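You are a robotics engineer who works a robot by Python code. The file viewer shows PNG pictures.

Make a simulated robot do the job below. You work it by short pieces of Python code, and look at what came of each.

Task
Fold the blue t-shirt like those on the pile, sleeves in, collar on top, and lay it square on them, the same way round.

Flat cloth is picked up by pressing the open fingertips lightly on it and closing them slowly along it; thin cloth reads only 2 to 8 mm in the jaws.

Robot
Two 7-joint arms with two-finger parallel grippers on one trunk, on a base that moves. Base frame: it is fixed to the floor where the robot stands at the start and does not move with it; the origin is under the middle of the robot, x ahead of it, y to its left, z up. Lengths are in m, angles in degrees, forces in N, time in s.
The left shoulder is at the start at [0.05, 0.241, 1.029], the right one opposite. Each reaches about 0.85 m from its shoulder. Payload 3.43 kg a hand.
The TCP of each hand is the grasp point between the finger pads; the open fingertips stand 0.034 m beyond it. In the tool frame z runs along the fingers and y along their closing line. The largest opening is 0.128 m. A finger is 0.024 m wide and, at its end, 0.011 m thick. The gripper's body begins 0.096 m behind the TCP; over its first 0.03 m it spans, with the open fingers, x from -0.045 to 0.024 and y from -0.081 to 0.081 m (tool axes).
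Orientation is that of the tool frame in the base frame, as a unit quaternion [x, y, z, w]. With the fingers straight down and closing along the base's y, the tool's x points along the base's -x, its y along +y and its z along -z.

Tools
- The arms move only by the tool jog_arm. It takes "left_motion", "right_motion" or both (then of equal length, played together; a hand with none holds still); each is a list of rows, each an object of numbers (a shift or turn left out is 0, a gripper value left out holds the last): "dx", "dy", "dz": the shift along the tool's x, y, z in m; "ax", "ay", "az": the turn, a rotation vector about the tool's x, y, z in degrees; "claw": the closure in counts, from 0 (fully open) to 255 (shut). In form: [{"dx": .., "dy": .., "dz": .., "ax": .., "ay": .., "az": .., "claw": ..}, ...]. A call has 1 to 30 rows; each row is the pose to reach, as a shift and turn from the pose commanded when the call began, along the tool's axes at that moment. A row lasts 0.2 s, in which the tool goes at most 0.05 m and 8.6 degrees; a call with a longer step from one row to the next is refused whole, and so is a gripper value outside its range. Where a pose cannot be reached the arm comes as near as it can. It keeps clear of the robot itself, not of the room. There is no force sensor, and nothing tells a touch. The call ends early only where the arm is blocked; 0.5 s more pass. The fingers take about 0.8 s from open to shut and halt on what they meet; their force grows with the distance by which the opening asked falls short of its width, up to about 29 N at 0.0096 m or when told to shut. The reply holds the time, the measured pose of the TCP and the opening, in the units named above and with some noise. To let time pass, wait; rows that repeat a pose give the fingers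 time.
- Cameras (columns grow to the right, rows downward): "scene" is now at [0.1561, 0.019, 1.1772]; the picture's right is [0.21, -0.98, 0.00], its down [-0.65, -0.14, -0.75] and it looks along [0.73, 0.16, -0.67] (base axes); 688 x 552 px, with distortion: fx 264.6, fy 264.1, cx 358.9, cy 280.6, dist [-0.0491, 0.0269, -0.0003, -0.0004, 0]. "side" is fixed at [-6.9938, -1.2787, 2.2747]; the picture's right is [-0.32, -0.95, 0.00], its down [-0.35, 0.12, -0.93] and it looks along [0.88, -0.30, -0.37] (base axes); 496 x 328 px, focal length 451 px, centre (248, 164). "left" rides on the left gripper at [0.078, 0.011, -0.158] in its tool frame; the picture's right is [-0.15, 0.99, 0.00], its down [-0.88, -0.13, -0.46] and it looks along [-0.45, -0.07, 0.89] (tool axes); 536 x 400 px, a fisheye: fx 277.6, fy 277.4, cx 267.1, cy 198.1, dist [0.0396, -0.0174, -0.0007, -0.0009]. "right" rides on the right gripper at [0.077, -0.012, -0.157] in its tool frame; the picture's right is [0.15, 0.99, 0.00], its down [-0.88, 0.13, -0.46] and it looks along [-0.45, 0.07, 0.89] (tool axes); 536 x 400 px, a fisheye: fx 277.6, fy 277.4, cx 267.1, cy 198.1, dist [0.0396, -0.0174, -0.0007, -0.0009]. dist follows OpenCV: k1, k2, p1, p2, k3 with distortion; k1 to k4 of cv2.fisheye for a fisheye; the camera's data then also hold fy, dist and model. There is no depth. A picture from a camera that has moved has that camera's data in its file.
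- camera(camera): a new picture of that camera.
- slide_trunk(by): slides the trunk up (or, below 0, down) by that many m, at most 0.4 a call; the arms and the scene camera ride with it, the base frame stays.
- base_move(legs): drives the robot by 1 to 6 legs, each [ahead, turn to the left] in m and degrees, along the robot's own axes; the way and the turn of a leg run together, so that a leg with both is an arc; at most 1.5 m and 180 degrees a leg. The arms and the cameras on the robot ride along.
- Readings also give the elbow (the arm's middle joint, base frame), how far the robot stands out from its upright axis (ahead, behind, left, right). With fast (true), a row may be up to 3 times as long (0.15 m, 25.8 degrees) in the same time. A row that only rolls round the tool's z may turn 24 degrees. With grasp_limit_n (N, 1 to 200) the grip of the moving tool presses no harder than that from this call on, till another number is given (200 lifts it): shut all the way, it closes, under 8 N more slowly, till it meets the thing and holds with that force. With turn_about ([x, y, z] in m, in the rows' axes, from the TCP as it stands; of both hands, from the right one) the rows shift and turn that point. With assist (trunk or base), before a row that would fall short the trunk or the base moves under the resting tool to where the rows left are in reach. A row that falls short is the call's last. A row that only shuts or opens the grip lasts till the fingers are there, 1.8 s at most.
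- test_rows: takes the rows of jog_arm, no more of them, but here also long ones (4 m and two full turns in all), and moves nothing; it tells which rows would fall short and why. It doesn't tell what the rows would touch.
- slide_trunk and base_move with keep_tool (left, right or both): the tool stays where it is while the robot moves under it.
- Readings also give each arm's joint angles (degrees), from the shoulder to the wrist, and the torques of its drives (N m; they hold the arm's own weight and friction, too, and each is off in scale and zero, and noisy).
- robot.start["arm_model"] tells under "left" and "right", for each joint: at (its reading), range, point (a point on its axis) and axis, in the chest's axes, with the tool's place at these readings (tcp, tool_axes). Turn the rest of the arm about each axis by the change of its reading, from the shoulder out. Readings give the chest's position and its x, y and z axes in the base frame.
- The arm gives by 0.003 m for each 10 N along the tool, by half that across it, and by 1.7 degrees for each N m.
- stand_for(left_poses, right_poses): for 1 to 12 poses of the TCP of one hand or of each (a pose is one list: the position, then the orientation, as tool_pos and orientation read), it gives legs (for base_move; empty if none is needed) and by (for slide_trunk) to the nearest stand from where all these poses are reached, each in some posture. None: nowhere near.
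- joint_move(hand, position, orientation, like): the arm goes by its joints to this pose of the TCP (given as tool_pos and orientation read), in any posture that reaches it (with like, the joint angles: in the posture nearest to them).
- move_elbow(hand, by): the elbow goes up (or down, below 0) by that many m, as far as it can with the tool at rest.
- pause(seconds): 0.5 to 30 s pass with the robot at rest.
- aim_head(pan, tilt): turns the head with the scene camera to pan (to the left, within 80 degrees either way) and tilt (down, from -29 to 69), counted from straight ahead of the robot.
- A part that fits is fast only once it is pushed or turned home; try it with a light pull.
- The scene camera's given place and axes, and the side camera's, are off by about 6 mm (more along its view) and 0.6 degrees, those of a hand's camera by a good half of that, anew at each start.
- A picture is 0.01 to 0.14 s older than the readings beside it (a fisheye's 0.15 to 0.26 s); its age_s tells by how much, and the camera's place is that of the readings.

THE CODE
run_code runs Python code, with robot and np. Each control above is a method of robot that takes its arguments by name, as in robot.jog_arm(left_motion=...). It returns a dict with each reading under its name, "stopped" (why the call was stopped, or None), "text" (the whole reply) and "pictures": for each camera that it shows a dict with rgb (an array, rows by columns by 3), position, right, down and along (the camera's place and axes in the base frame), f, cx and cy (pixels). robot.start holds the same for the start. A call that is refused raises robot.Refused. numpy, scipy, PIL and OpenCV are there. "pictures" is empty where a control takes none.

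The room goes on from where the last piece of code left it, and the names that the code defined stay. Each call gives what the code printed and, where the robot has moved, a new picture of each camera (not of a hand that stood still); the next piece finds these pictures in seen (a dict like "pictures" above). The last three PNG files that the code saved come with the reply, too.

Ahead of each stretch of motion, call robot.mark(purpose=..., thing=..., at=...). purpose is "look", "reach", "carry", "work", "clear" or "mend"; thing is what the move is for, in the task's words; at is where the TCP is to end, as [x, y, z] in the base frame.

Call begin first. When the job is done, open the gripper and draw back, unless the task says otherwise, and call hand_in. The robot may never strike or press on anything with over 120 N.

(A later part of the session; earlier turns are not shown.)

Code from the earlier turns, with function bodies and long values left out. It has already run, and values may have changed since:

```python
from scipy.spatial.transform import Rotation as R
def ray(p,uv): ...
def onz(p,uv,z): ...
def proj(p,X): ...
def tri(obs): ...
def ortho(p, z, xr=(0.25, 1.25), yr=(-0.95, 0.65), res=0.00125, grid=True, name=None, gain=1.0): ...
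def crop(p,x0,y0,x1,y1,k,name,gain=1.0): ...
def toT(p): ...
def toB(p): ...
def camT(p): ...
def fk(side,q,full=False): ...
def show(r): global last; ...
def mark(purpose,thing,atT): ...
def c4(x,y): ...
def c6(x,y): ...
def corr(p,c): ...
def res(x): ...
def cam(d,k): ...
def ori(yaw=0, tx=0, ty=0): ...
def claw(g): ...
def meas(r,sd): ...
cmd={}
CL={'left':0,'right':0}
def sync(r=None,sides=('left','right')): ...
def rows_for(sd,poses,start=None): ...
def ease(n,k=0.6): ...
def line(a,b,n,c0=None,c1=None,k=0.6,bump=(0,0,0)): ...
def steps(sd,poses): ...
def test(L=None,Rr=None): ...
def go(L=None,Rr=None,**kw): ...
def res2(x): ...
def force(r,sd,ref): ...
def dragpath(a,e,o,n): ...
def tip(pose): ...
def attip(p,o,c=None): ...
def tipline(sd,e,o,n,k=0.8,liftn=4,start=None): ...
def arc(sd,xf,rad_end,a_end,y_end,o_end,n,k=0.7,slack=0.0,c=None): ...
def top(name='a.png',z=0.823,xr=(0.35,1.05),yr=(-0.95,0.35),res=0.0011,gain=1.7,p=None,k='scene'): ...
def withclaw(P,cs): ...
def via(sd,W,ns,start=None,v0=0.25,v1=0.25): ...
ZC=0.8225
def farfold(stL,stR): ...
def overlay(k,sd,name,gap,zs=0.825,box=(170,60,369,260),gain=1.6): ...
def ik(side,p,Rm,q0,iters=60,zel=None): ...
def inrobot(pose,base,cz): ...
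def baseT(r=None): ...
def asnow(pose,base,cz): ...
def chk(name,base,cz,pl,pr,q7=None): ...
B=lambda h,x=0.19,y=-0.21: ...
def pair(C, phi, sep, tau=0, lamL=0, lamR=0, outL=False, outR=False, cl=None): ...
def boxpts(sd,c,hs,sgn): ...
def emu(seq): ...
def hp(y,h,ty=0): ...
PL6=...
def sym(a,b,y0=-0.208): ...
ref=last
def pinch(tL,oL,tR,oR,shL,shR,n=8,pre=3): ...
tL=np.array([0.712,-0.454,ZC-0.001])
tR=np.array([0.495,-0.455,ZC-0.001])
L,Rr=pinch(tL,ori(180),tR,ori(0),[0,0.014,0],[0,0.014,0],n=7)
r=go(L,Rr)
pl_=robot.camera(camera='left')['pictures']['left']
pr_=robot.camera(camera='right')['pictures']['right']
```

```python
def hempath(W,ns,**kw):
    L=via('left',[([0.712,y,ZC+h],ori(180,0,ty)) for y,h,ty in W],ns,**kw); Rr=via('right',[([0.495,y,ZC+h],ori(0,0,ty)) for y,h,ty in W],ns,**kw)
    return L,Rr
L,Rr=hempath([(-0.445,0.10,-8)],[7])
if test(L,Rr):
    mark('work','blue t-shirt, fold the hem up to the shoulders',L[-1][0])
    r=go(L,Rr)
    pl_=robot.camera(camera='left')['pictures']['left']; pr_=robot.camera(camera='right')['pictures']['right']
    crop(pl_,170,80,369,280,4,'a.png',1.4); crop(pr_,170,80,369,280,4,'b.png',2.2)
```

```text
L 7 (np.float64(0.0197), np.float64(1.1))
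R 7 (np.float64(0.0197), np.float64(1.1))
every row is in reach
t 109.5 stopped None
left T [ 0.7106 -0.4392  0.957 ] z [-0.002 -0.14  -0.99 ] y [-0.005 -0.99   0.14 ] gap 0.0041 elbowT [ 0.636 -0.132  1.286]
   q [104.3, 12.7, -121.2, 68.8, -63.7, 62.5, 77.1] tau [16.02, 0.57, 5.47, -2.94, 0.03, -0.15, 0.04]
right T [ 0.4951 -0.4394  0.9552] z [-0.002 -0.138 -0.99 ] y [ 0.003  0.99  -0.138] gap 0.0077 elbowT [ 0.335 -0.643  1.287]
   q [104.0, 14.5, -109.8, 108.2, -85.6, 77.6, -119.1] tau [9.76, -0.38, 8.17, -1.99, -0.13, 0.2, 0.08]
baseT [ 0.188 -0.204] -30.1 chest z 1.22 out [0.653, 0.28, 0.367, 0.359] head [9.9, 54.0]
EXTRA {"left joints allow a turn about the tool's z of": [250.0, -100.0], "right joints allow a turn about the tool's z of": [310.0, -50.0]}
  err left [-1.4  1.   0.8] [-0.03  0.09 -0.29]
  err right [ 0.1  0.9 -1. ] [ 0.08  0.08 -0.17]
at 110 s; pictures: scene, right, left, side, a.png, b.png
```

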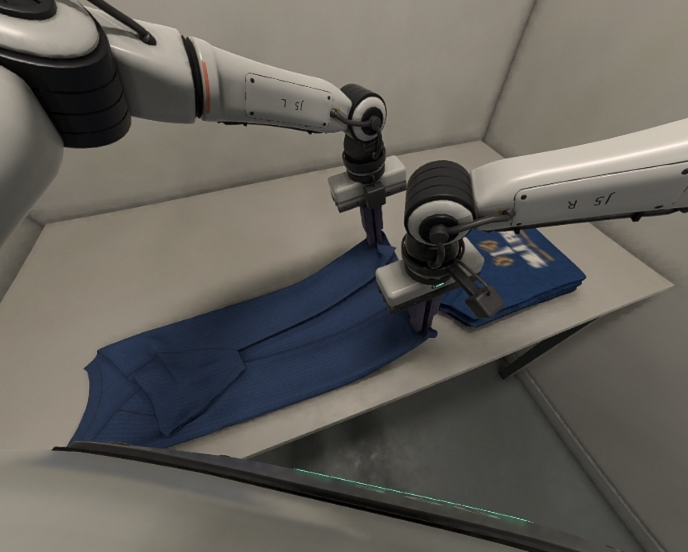

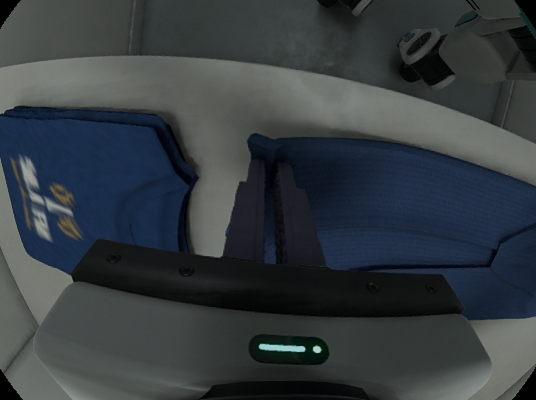

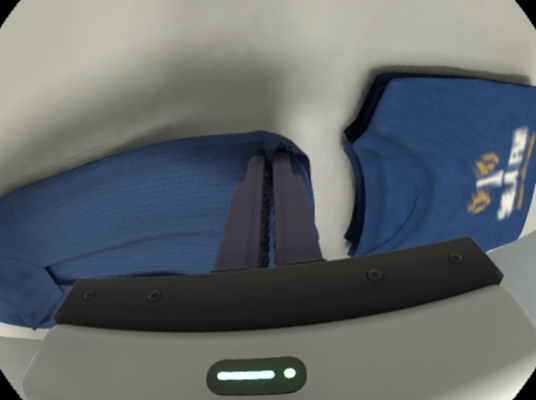

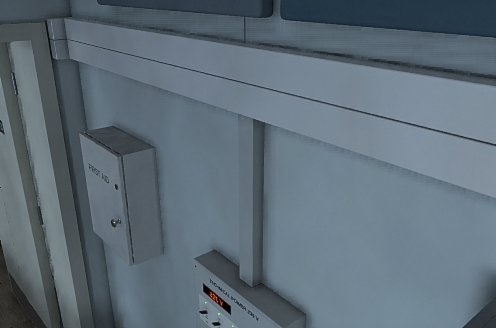

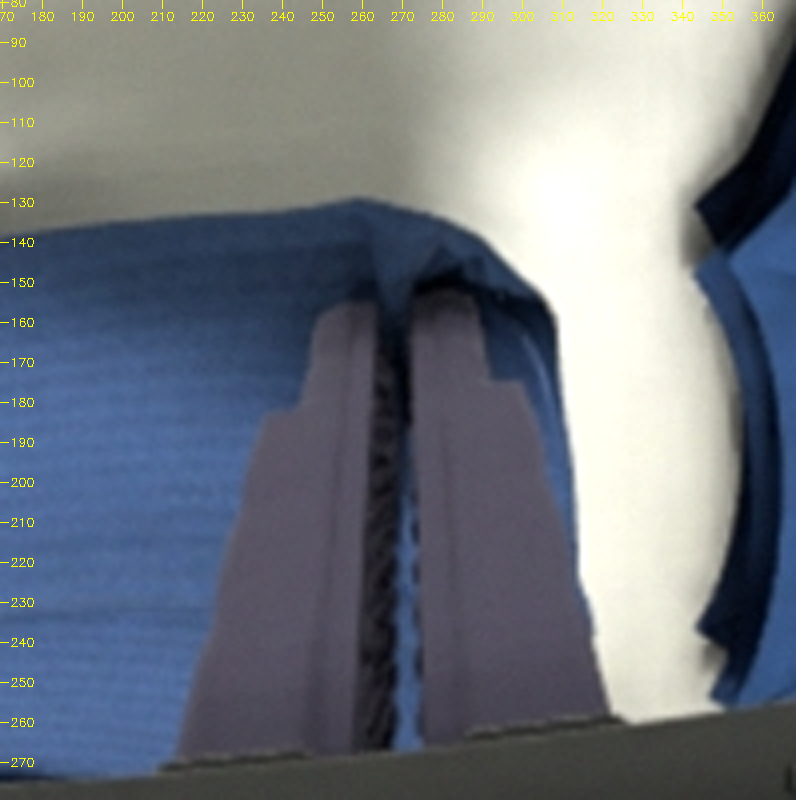

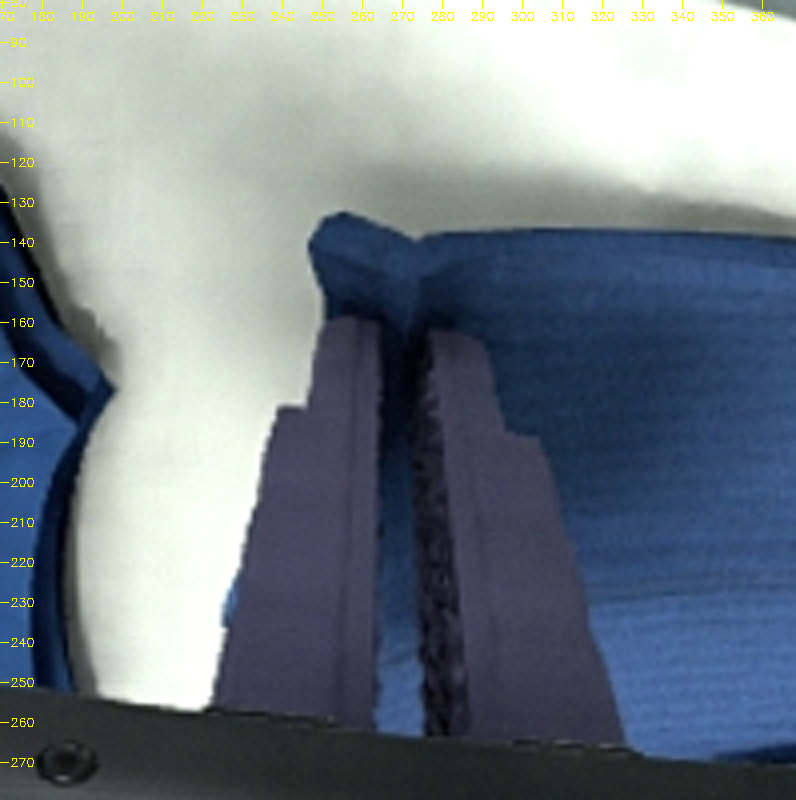

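```python
L,Rr=hempath([(-0.475,0.21,-18),(-0.50,0.32,-27)],[6,6])
if test(L,Rr):
    r=go(L,Rr)
    p=top(xr=(0.35,1.05),yr=(-0.65,0.35),res=0.0009)
```

```text
L 12 (np.float64(0.0229), np.float64(1.7))
R 12 (np.float64(0.0229), np.float64(1.7))
every row is in reach
t 113.7 stopped None
left T [ 0.7115 -0.484   1.1715] z [-0.001 -0.455 -0.891] y [-0.003 -0.891  0.455] gap 0.0039 elbowT [ 0.624 -0.094  1.357]
   q [118.7, 18.1, -108.6, 67.4, -54.6, 66.6, 74.3] tau [15.46, 1.33, 5.68, -2.95, 0.03, -0.65, 0.04]
right T [ 0.4956 -0.4858  1.1737] z [-0.006 -0.454 -0.891] y [-0.002  0.891 -0.454] gap 0.0073 elbowT [ 0.289 -0.592  1.42 ]
   q [131.7, 10.8, -104.4, 98.9, -67.2, 101.2, -131.1] tau [8.31, 1.07, 6.66, -4.81, -0.48, 0.31, 0.05]
baseT [ 0.188 -0.204] -30.1 chest z 1.2202 out [0.646, 0.28, 0.391, 0.335] head [9.9, 54.0]
EXTRA {"left joints allow a turn about the tool's z of": [250.0, -120.0], "right joints allow a turn about the tool's z of": [330.0, -40.0]}
  err left [-0.5  0.6 -1.3] [-0.06 -0.02 -0.2 ]
  err right [ 0.6 -1.2  0.9] [ 0.01  0.36 -0.06]
at 114 s; pictures: scene, right, left, side, a.png
```

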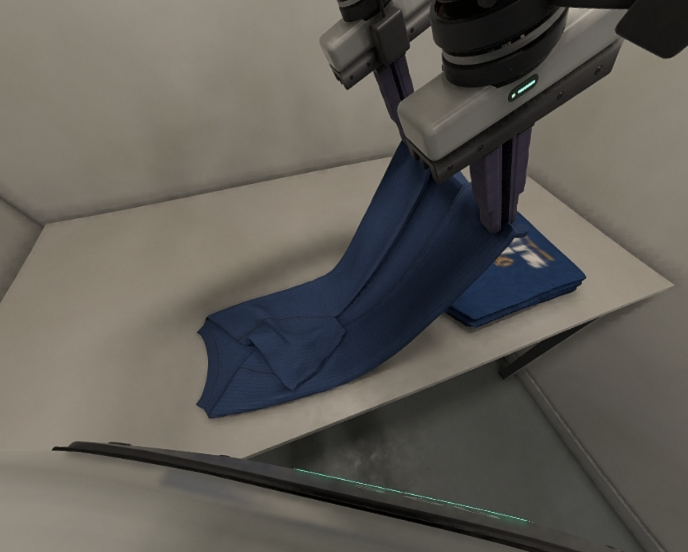

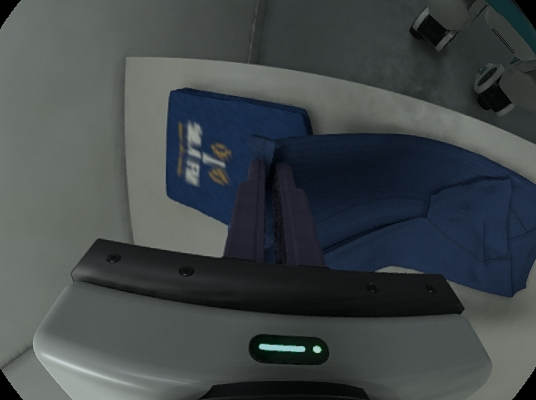

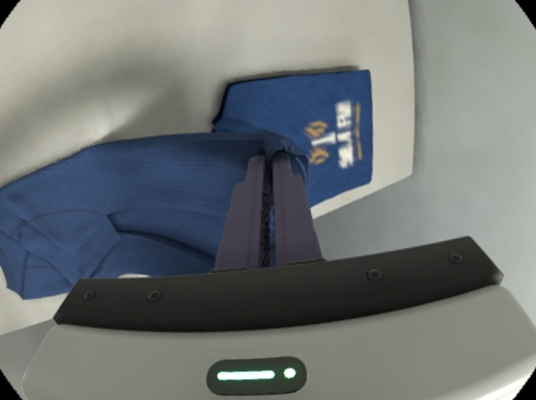

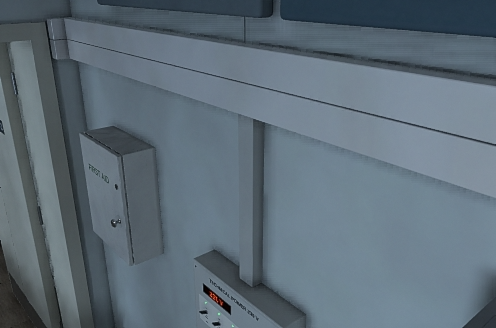

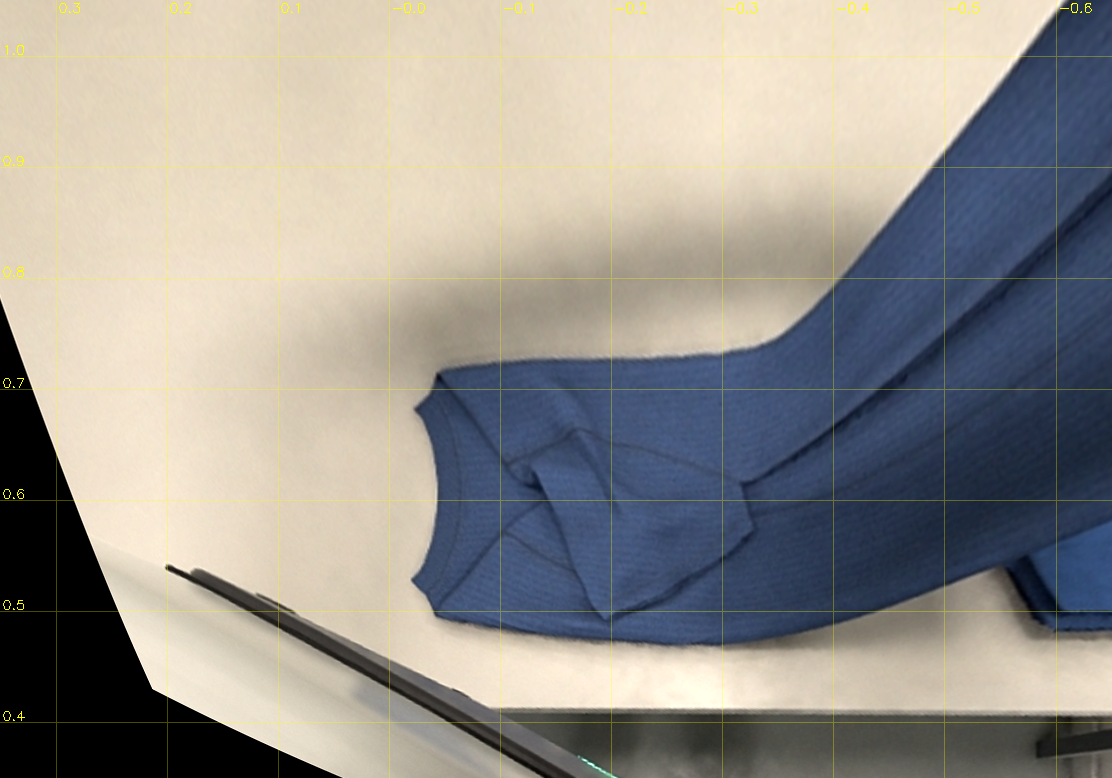

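```python
def hemLR(y,h,tl,tr): return attip([0.712,y,ZC+h],ori(180,0,tl)),attip([0.495,y,ZC+h],ori(0,0,tr))
Bn=lambda h:(0.186,-0.204,h); cz=1.22
seq=[(Bn(-30),cz,*hemLR(-0.39,0.29,-35,-18)),(Bn(-30),cz,*hemLR(-0.29,0.205,-43,-8))]
seq+=[(Bn(h),cz,*hemLR(-0.29,0.205,-43,-8)) for h in(-20,-10,0,10,20)]
seq+=[(Bn(20),cz,*hemLR(-0.20,0.12,-43,-22)),(Bn(20),cz,*hemLR(-0.105,0.042,-43,-35)),(Bn(20),cz,*hemLR(-0.08,0.09,-25,-20))]
emu(seq)
```

```text
L 10 (np.float64(0.136), np.float64(18.0))
R 10 (np.float64(0.1311), np.float64(15.0))
every row is in reach
at 114 s; pictures: scene, side
```

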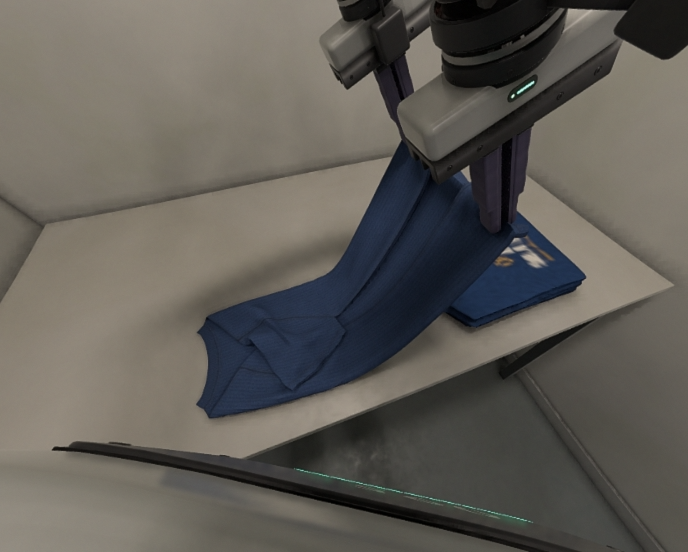

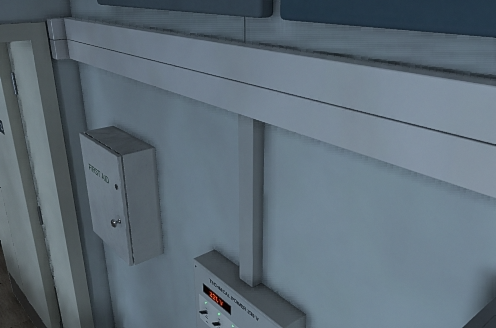

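```python
def hempath2(W,ns,**kw):
    L=via('left',[([0.712,y,ZC+h],ori(180,0,tl)) for y,h,tl,tr in W],ns,**kw); Rr=via('right',[([0.495,y,ZC+h],ori(0,0,tr)) for y,h,tl,tr in W],ns,**kw)
    return L,Rr
L,Rr=hempath2([(-0.39,0.29,-35,-18),(-0.29,0.205,-43,-8)],[6,7])
if test(L,Rr):
    mark('work','blue t-shirt, fold the hem up to the shoulders',[0.712,-0.09,0.89])
    r=go(L,Rr)
    if not r['stopped']:
        r=robot.base_move(legs=[[0,50]],keep_tool='both'); show(r)
        for sd in cmd:
            p,q=meas(r,sd); print('  err',sd,((p-cmd[sd][0])*1000).round(1),(q*cmd[sd][1].inv()).as_rotvec(degrees=True).round(2))
        p=top(xr=(0.35,1.05),yr=(-0.65,0.35),res=0.0009)
```

```text
L 13 (np.float64(0.0243), np.float64(1.3))
R 13 (np.float64(0.0227), np.float64(1.5))
every row is in reach
t 117.3 stopped None
left T [ 0.712  -0.2665  1.0524] z [-0.002 -0.68  -0.733] y [-0.002 -0.733  0.68 ] gap 0.0038 elbowT [0.591 0.166 1.256]
   q [113.0, 71.2, -115.9, 113.1, -65.3, 44.1, 60.8] tau [10.6, -3.14, 6.86, -0.85, 0.35, -0.66, 0.07]
right T [ 0.4966 -0.286   1.0614] z [-0.   -0.14 -0.99] y [ 0.007  0.99  -0.14 ] gap 0.0074 elbowT [ 0.373 -0.516  1.369]
   q [120.4, -9.3, -100.1, 95.6, -63.3, 81.2, -111.4] tau [8.11, 2.9, 8.19, -3.67, -0.17, -0.06, 0.07]
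baseT [ 0.188 -0.204] -30.1 chest z 1.2203 out [0.514, 0.28, 0.596, 0.299] head [9.9, 54.0]
EXTRA {"left joints allow a turn about the tool's z of": [230.0, -120.0], "right joints allow a turn about the tool's z of": [90.0, -60.0]}
  err left [0.  0.3 0. ] [ 0.16  0.01 -0.13]
  err right [ 1.6 -0.8  0.2] [-0.05 -0.03 -0.39]
t 125.1 stopped None
left T [ 0.7116 -0.2713  1.0531] z [-0.002 -0.68  -0.733] y [-0.008 -0.733  0.68 ] gap 0.0038 elbowT [0.463 0.057 1.237]
   q [93.5, -11.6, -96.1, 45.9, -45.7, 63.4, 27.4] tau [15.66, 0.9, 5.24, -0.84, 0.64, -0.5, 0.08]
right T [ 0.4963 -0.2865  1.0608] z [-0.002 -0.138 -0.99 ] y [ 0.007  0.99  -0.138] gap 0.0074 elbowT [ 0.549 -0.539  1.384]
   q [134.2, 40.8, -116.2, 137.7, -61.2, 78.5, -76.2] tau [5.98, -2.66, 5.98, -4.06, -0.03, 0.03, 0.03]
baseT [ 0.185 -0.209] 19.5 chest z 1.2208 out [0.608, 0.28, 0.301, 0.499] head [9.9, 54.0]
  err left [-0.4 -4.5  0.7] [ 0.15 -0.23 -0.43]
  err right [ 1.3 -1.2 -0.4] [ 0.08  0.06 -0.4 ]
at 125 s; pictures: scene, right, left, side, a.png
```

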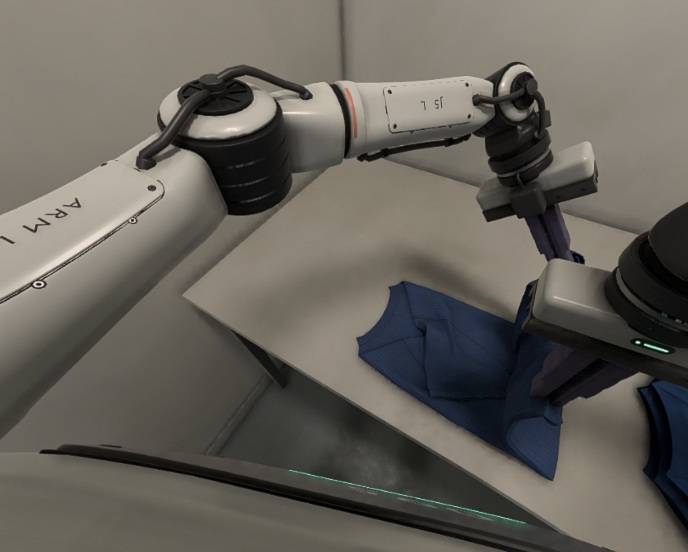

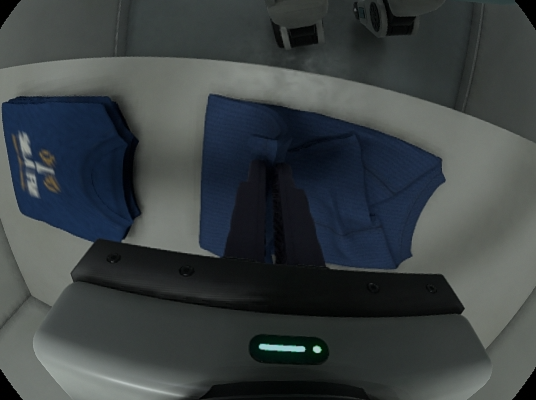

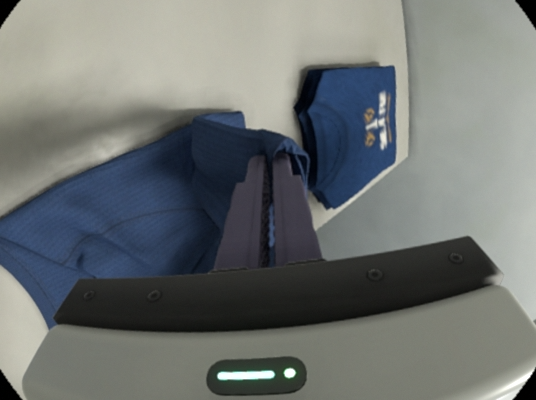

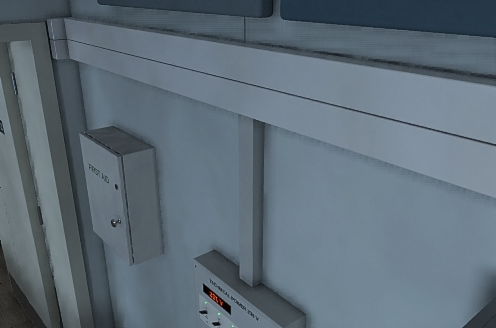

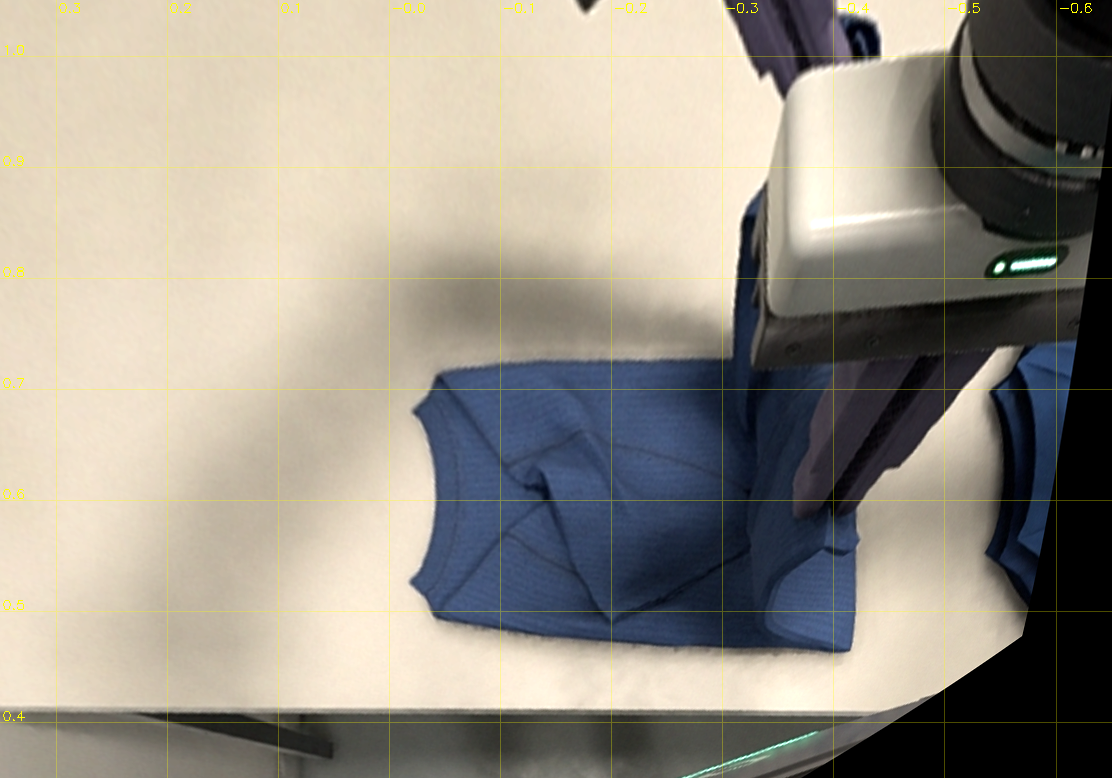

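```python
cmd['left']=(cmd['left'][0]+[-0.0004,-0.004,0.0],R.from_euler('z',-0.35,degrees=True)*cmd['left'][1]); cmd['right']=(cmd['right'][0]+[0.001,-0.001,0],R.from_euler('z',-0.35,degrees=True)*cmd['right'][1])
PR7=cam(seen,'right'); PL7=cam(seen,'left')
ortho(PR7,0.835,xr=(0.40,0.85),yr=(-0.6,0.05),res=0.0006,name='a.png',gain=2.2)
ortho(PR7,0.872,xr=(0.40,0.85),yr=(-1.0,-0.45),res=0.0006,name='b.png',gain=2.2)
ortho(PL7,0.872,xr=(0.40,0.85),yr=(-1.0,-0.45),res=0.0006,name='c.png',gain=1.5)
```

```text
at 125 s; pictures: a.png, b.png, c.png
```

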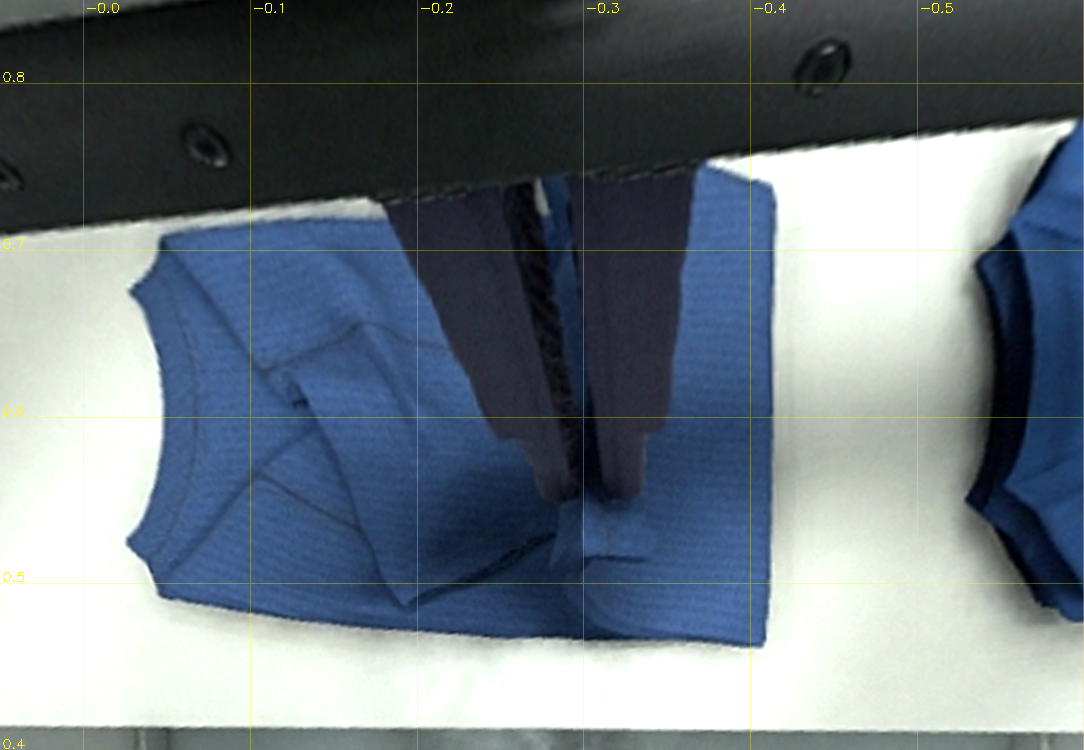

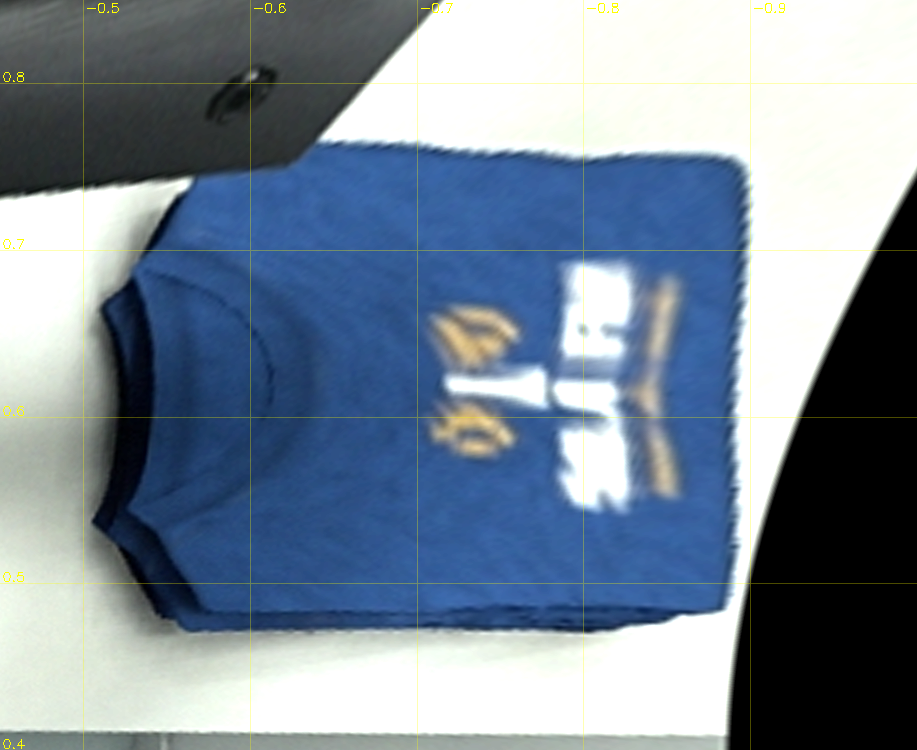

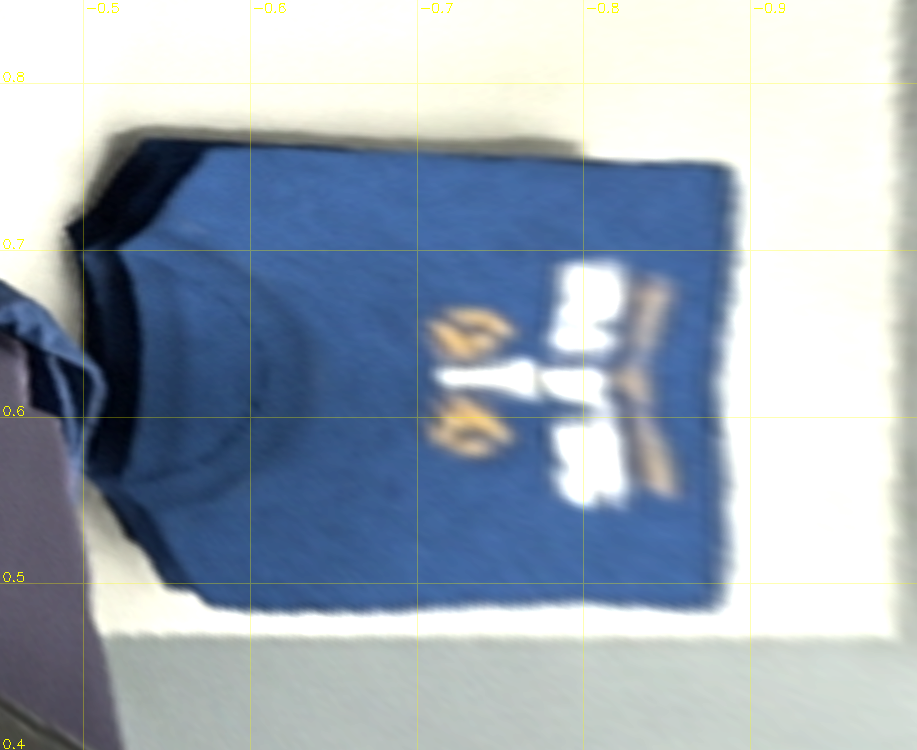

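```python
L,Rr=hempath2([(-0.195,0.135,-43,-22),(-0.106,0.045,-43,-36)],[6,7])
if test(L,Rr):
    mark('work','blue t-shirt, fold the hem up to the shoulders',L[-1][0])
    r=go(L,Rr)
    p=top(xr=(0.40,0.85),yr=(-0.6,0.1),res=0.0006,z=0.835)
    top('b.png',0.835,xr=(0.40,0.85),yr=(-0.6,0.1),res=0.0006,k='right',gain=2.2)
    top('c.png',0.835,xr=(0.40,0.85),yr=(-0.6,0.1),res=0.0006,k='left',gain=1.5)
```

```text
L 13 (np.float64(0.025), np.float64(0.1))
R 13 (np.float64(0.0258), np.float64(2.3))
every row is in reach
t 128.9 stopped None
left T [ 0.7119 -0.0826  0.8927] z [ 0.002 -0.682 -0.731] y [-0.001 -0.731  0.682] gap 0.0038 elbowT [0.431 0.153 1.148]
   q [76.9, 7.1, -97.2, 44.0, -48.0, 65.8, 2.8] tau [17.41, 0.11, 4.67, 0.55, 0.66, -0.15, 0.06]
right T [ 0.4953 -0.0888  0.8961] z [ 0.001 -0.588 -0.809] y [-0.003  0.809 -0.588] gap 0.0072 elbowT [ 0.548 -0.216  1.207]
   q [89.4, -17.7, -116.1, 70.4, -72.1, 100.4, -75.7] tau [9.84, -0.6, 7.58, -1.47, -0.04, 0.33, 0.08]
baseT [ 0.185 -0.209] 19.5 chest z 1.2207 out [0.671, 0.28, 0.326, 0.305] head [9.9, 54.0]
EXTRA {"left joints allow a turn about the tool's z of": [180.0, -180.0], "right joints allow a turn about the tool's z of": [10.0, -90.0]}
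  err left [-0.1  0.2  0.3] [-0.02 -0.13  0.07]
  err right [ 0.3 -2.8  1.1] [-0.05  0.07  0.14]
at 129 s; pictures: scene, right, left, side, a.png, b.png, c.png
```

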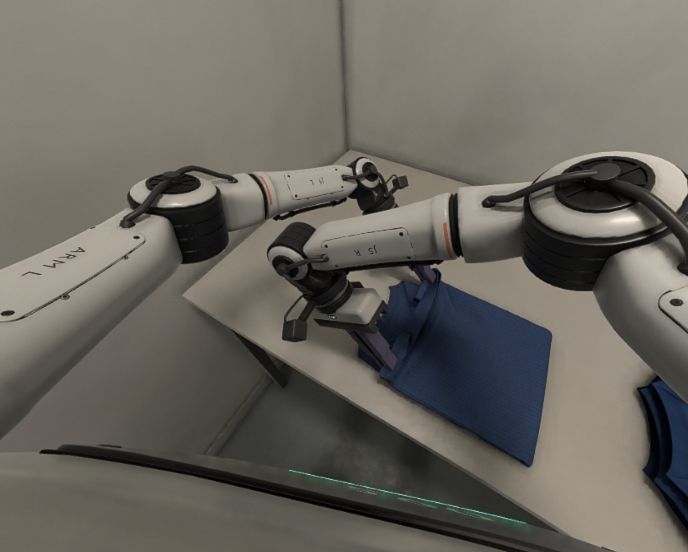

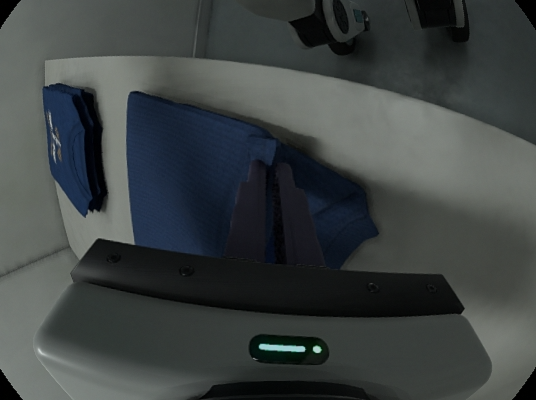

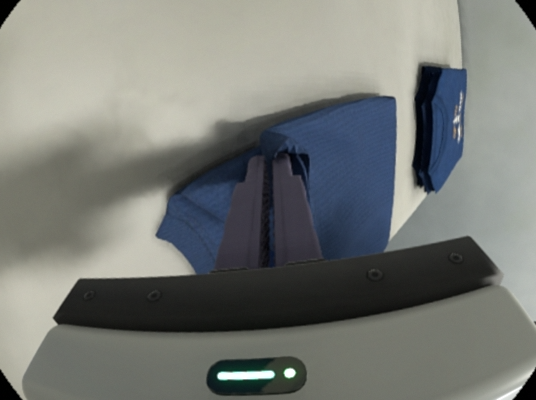

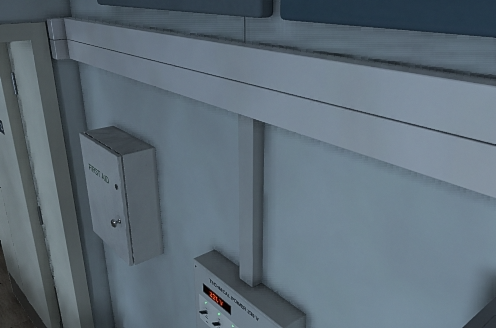

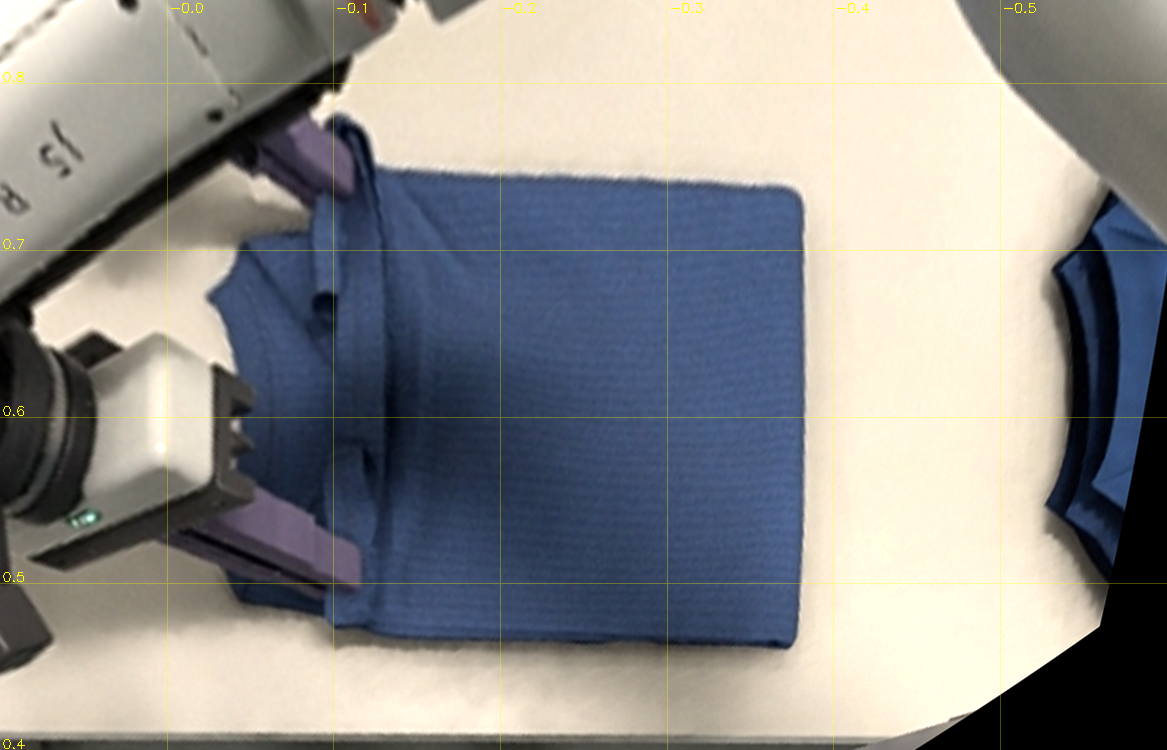

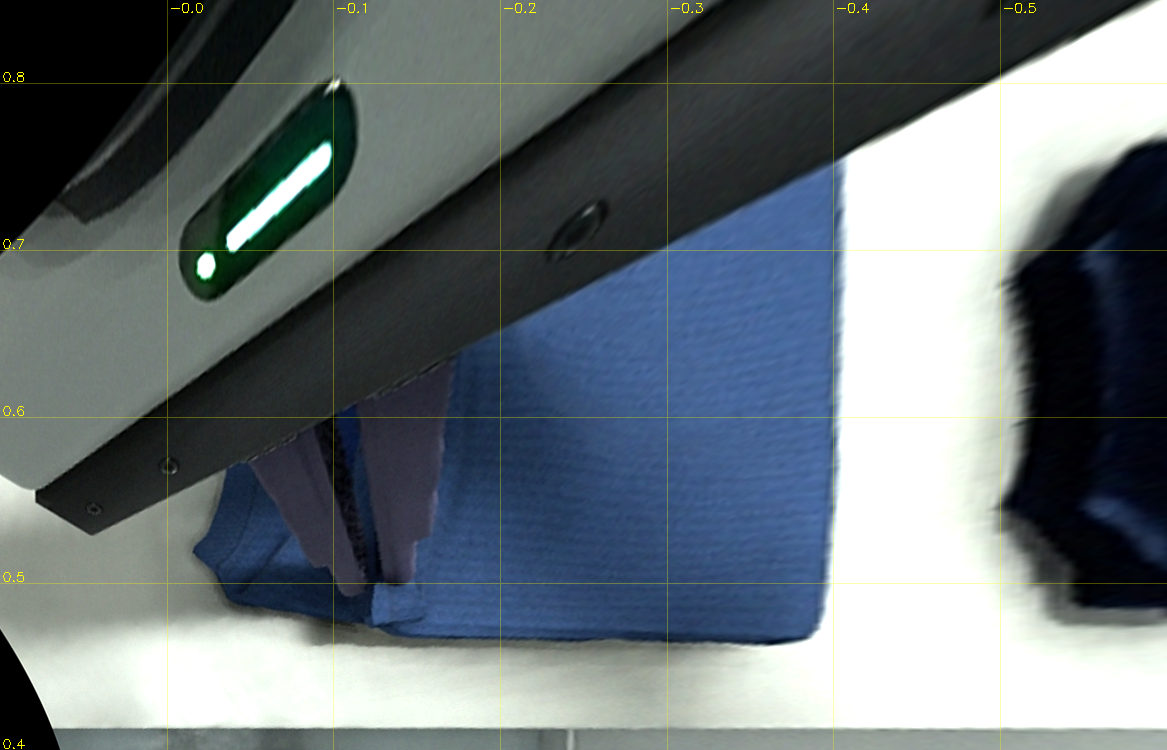

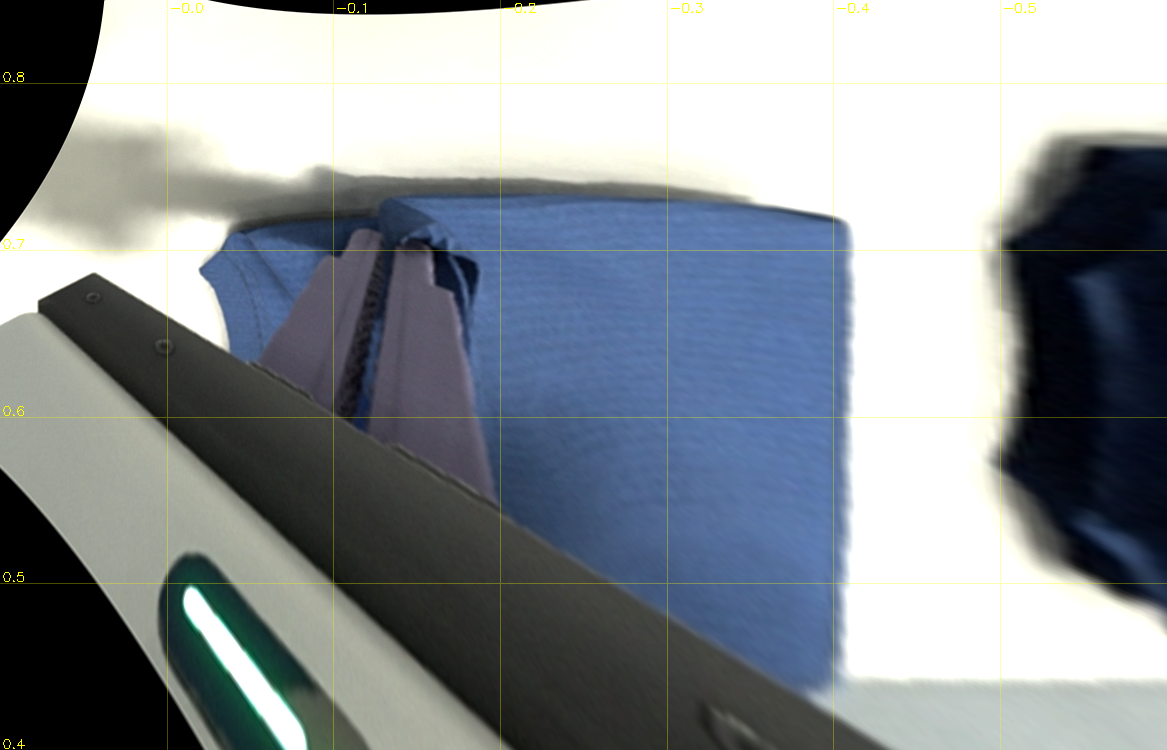

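```python
tl=tip(cmd['left']); tr=tip(cmd['right'])
L=[attip(tl+[0,0.001*i,0],ori(180,0,-43),claw(0.032)) for i in(1,2,3,4)]
Rr=[attip(tr+[0,0.001*i,0],ori(0,0,-36+0.5*i),claw(0.034)) for i in(1,2,3,4)]
L+=via('left',[(tl+[0,0.04,0.012],ori(180,0,-33)),(tl+[0.0,0.075,0.075],ori(180,0,-10))],[4,4],start=L[-1][:2])
Rr+=via('right',[(tr+[0,0.04,0.012],ori(0,0,-22)),(tr+[0,0.03,0.075],ori(0,0,0))],[4,4],start=Rr[-1][:2])
if test(L,Rr):
    mark('clear','blue t-shirt, hem',L[-1][0])
    r=go(L,Rr)
    p=top(xr=(0.40,0.85),yr=(-0.6,0.1),res=0.0006,z=0.835)
    top('b.png',0.835,xr=(0.40,0.85),yr=(-0.6,0.1),res=0.0006,k='right',gain=2.2)
    top('c.png',0.835,xr=(0.40,0.85),yr=(-0.6,0.1),res=0.0006,k='left',gain=1.5)
```

```text
L 12 (np.float64(0.0228), np.float64(5.8))
R 12 (np.float64(0.0218), np.float64(5.5))
every row is in reach
t 132.6 stopped None
left T [ 0.7134 -0.0273  0.9763] z [ 0.004 -0.173 -0.985] y [-0.001 -0.985  0.173] gap 0.0321 elbowT [0.441 0.14  1.265]
   q [99.5, 3.5, -112.2, 55.4, -60.5, 73.3, 26.2] tau [16.45, 0.91, 4.95, -2.05, 0.17, -0.07, 0.04]
right T [ 0.4939 -0.0789  0.9763] z [ 0.     0.002 -1.   ] y [-0.     1.     0.002] gap 0.0339 elbowT [ 0.609 -0.347  1.278]
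   q [102.3, 9.1, -102.6, 109.1, -81.8, 76.1, -63.1] tau [8.87, -0.47, 8.61, -1.88, -0.15, -0.1, 0.04]
baseT [ 0.185 -0.209] 19.5 chest z 1.2195 out [0.66, 0.28, 0.315, 0.33] head [9.9, 54.0]
EXTRA {"left joints allow a turn about the tool's z of": [200.0, -160.0], "right joints allow a turn about the tool's z of": [260.0, -110.0]}
  err left [ 1.4 -2.2  0.3] [ 0.03 -0.23  0.01]
  err right [-1.1 -2.9 -0.2] [ 0.11 -0.02  0.02]
at 133 s; pictures: scene, right, left, side, a.png, b.png, c.png
```

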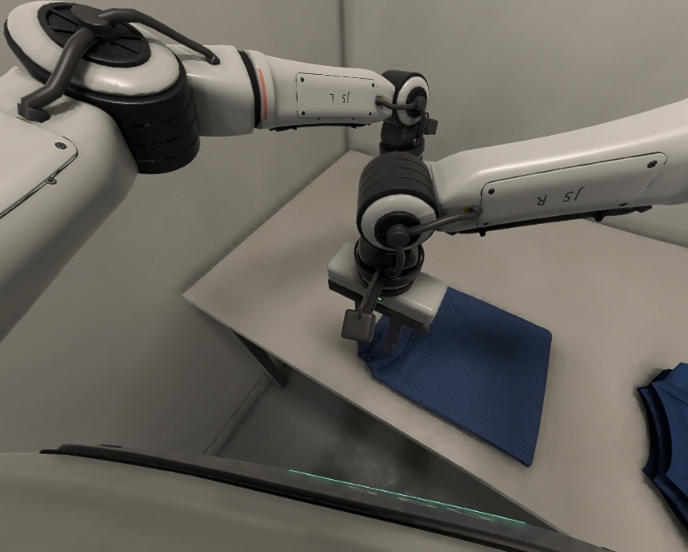

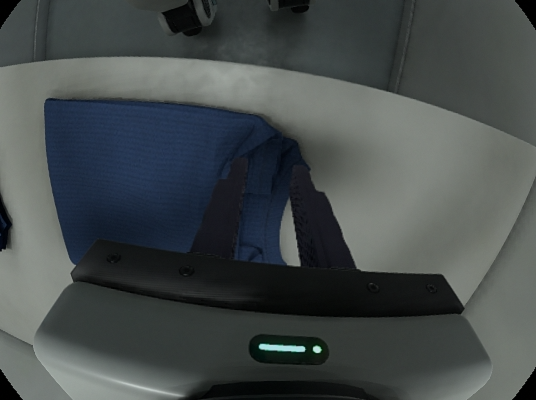

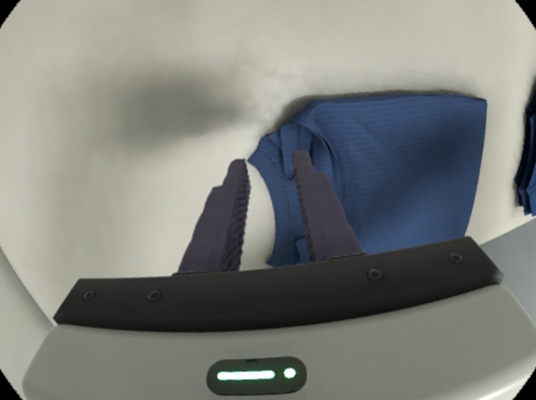

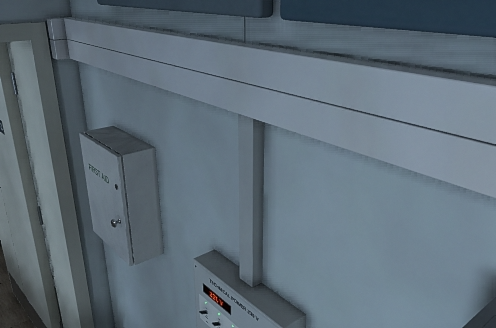

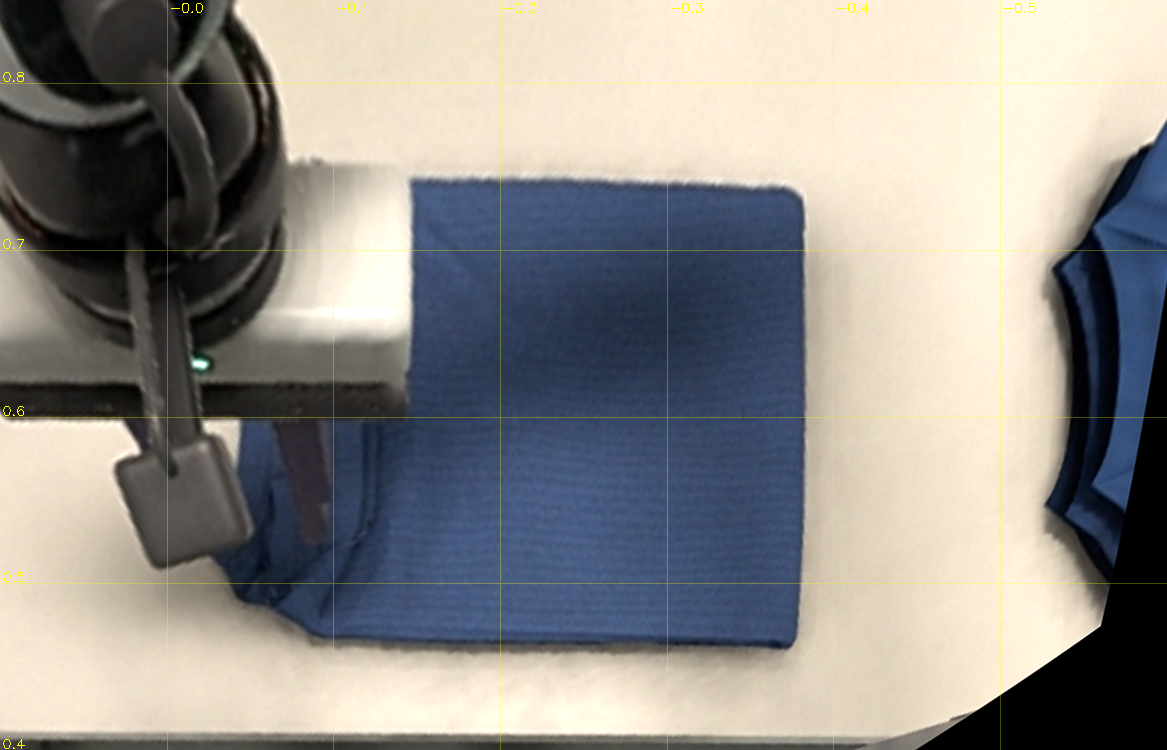

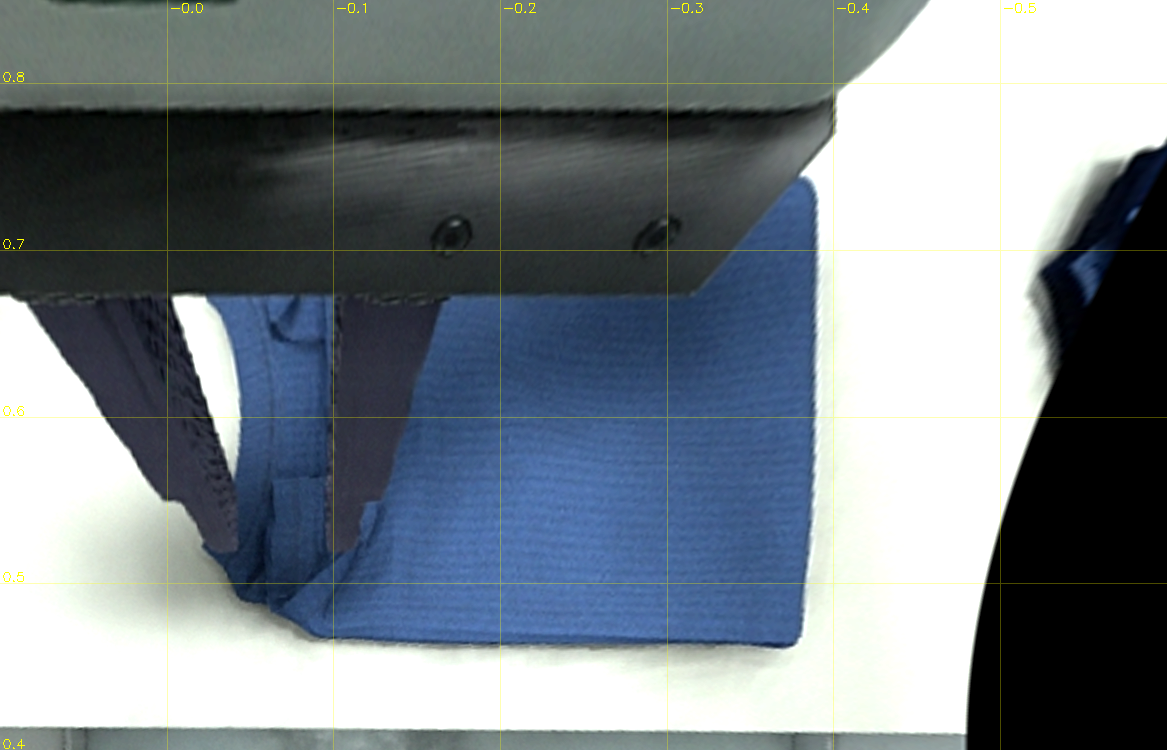

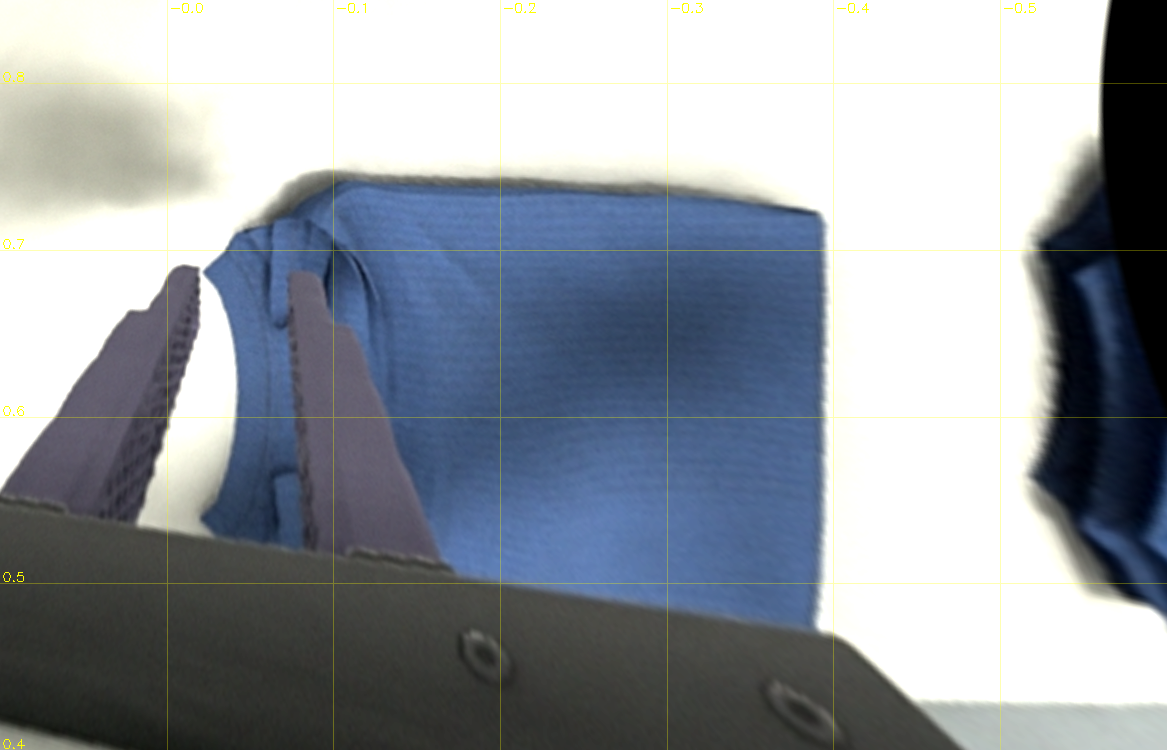

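```python
P8={k:cam(seen,k) for k in('scene','left','right')}
crop(seen['left'],235,100,375,275,6,'a.png',1.8)
crop(seen['right'],190,100,330,275,6,'b.png',3.0)
crop(seen['scene'],345,300,445,400,9,'c.png',3.0)
```

```text
at 133 s; pictures: a.png, b.png, c.png
```

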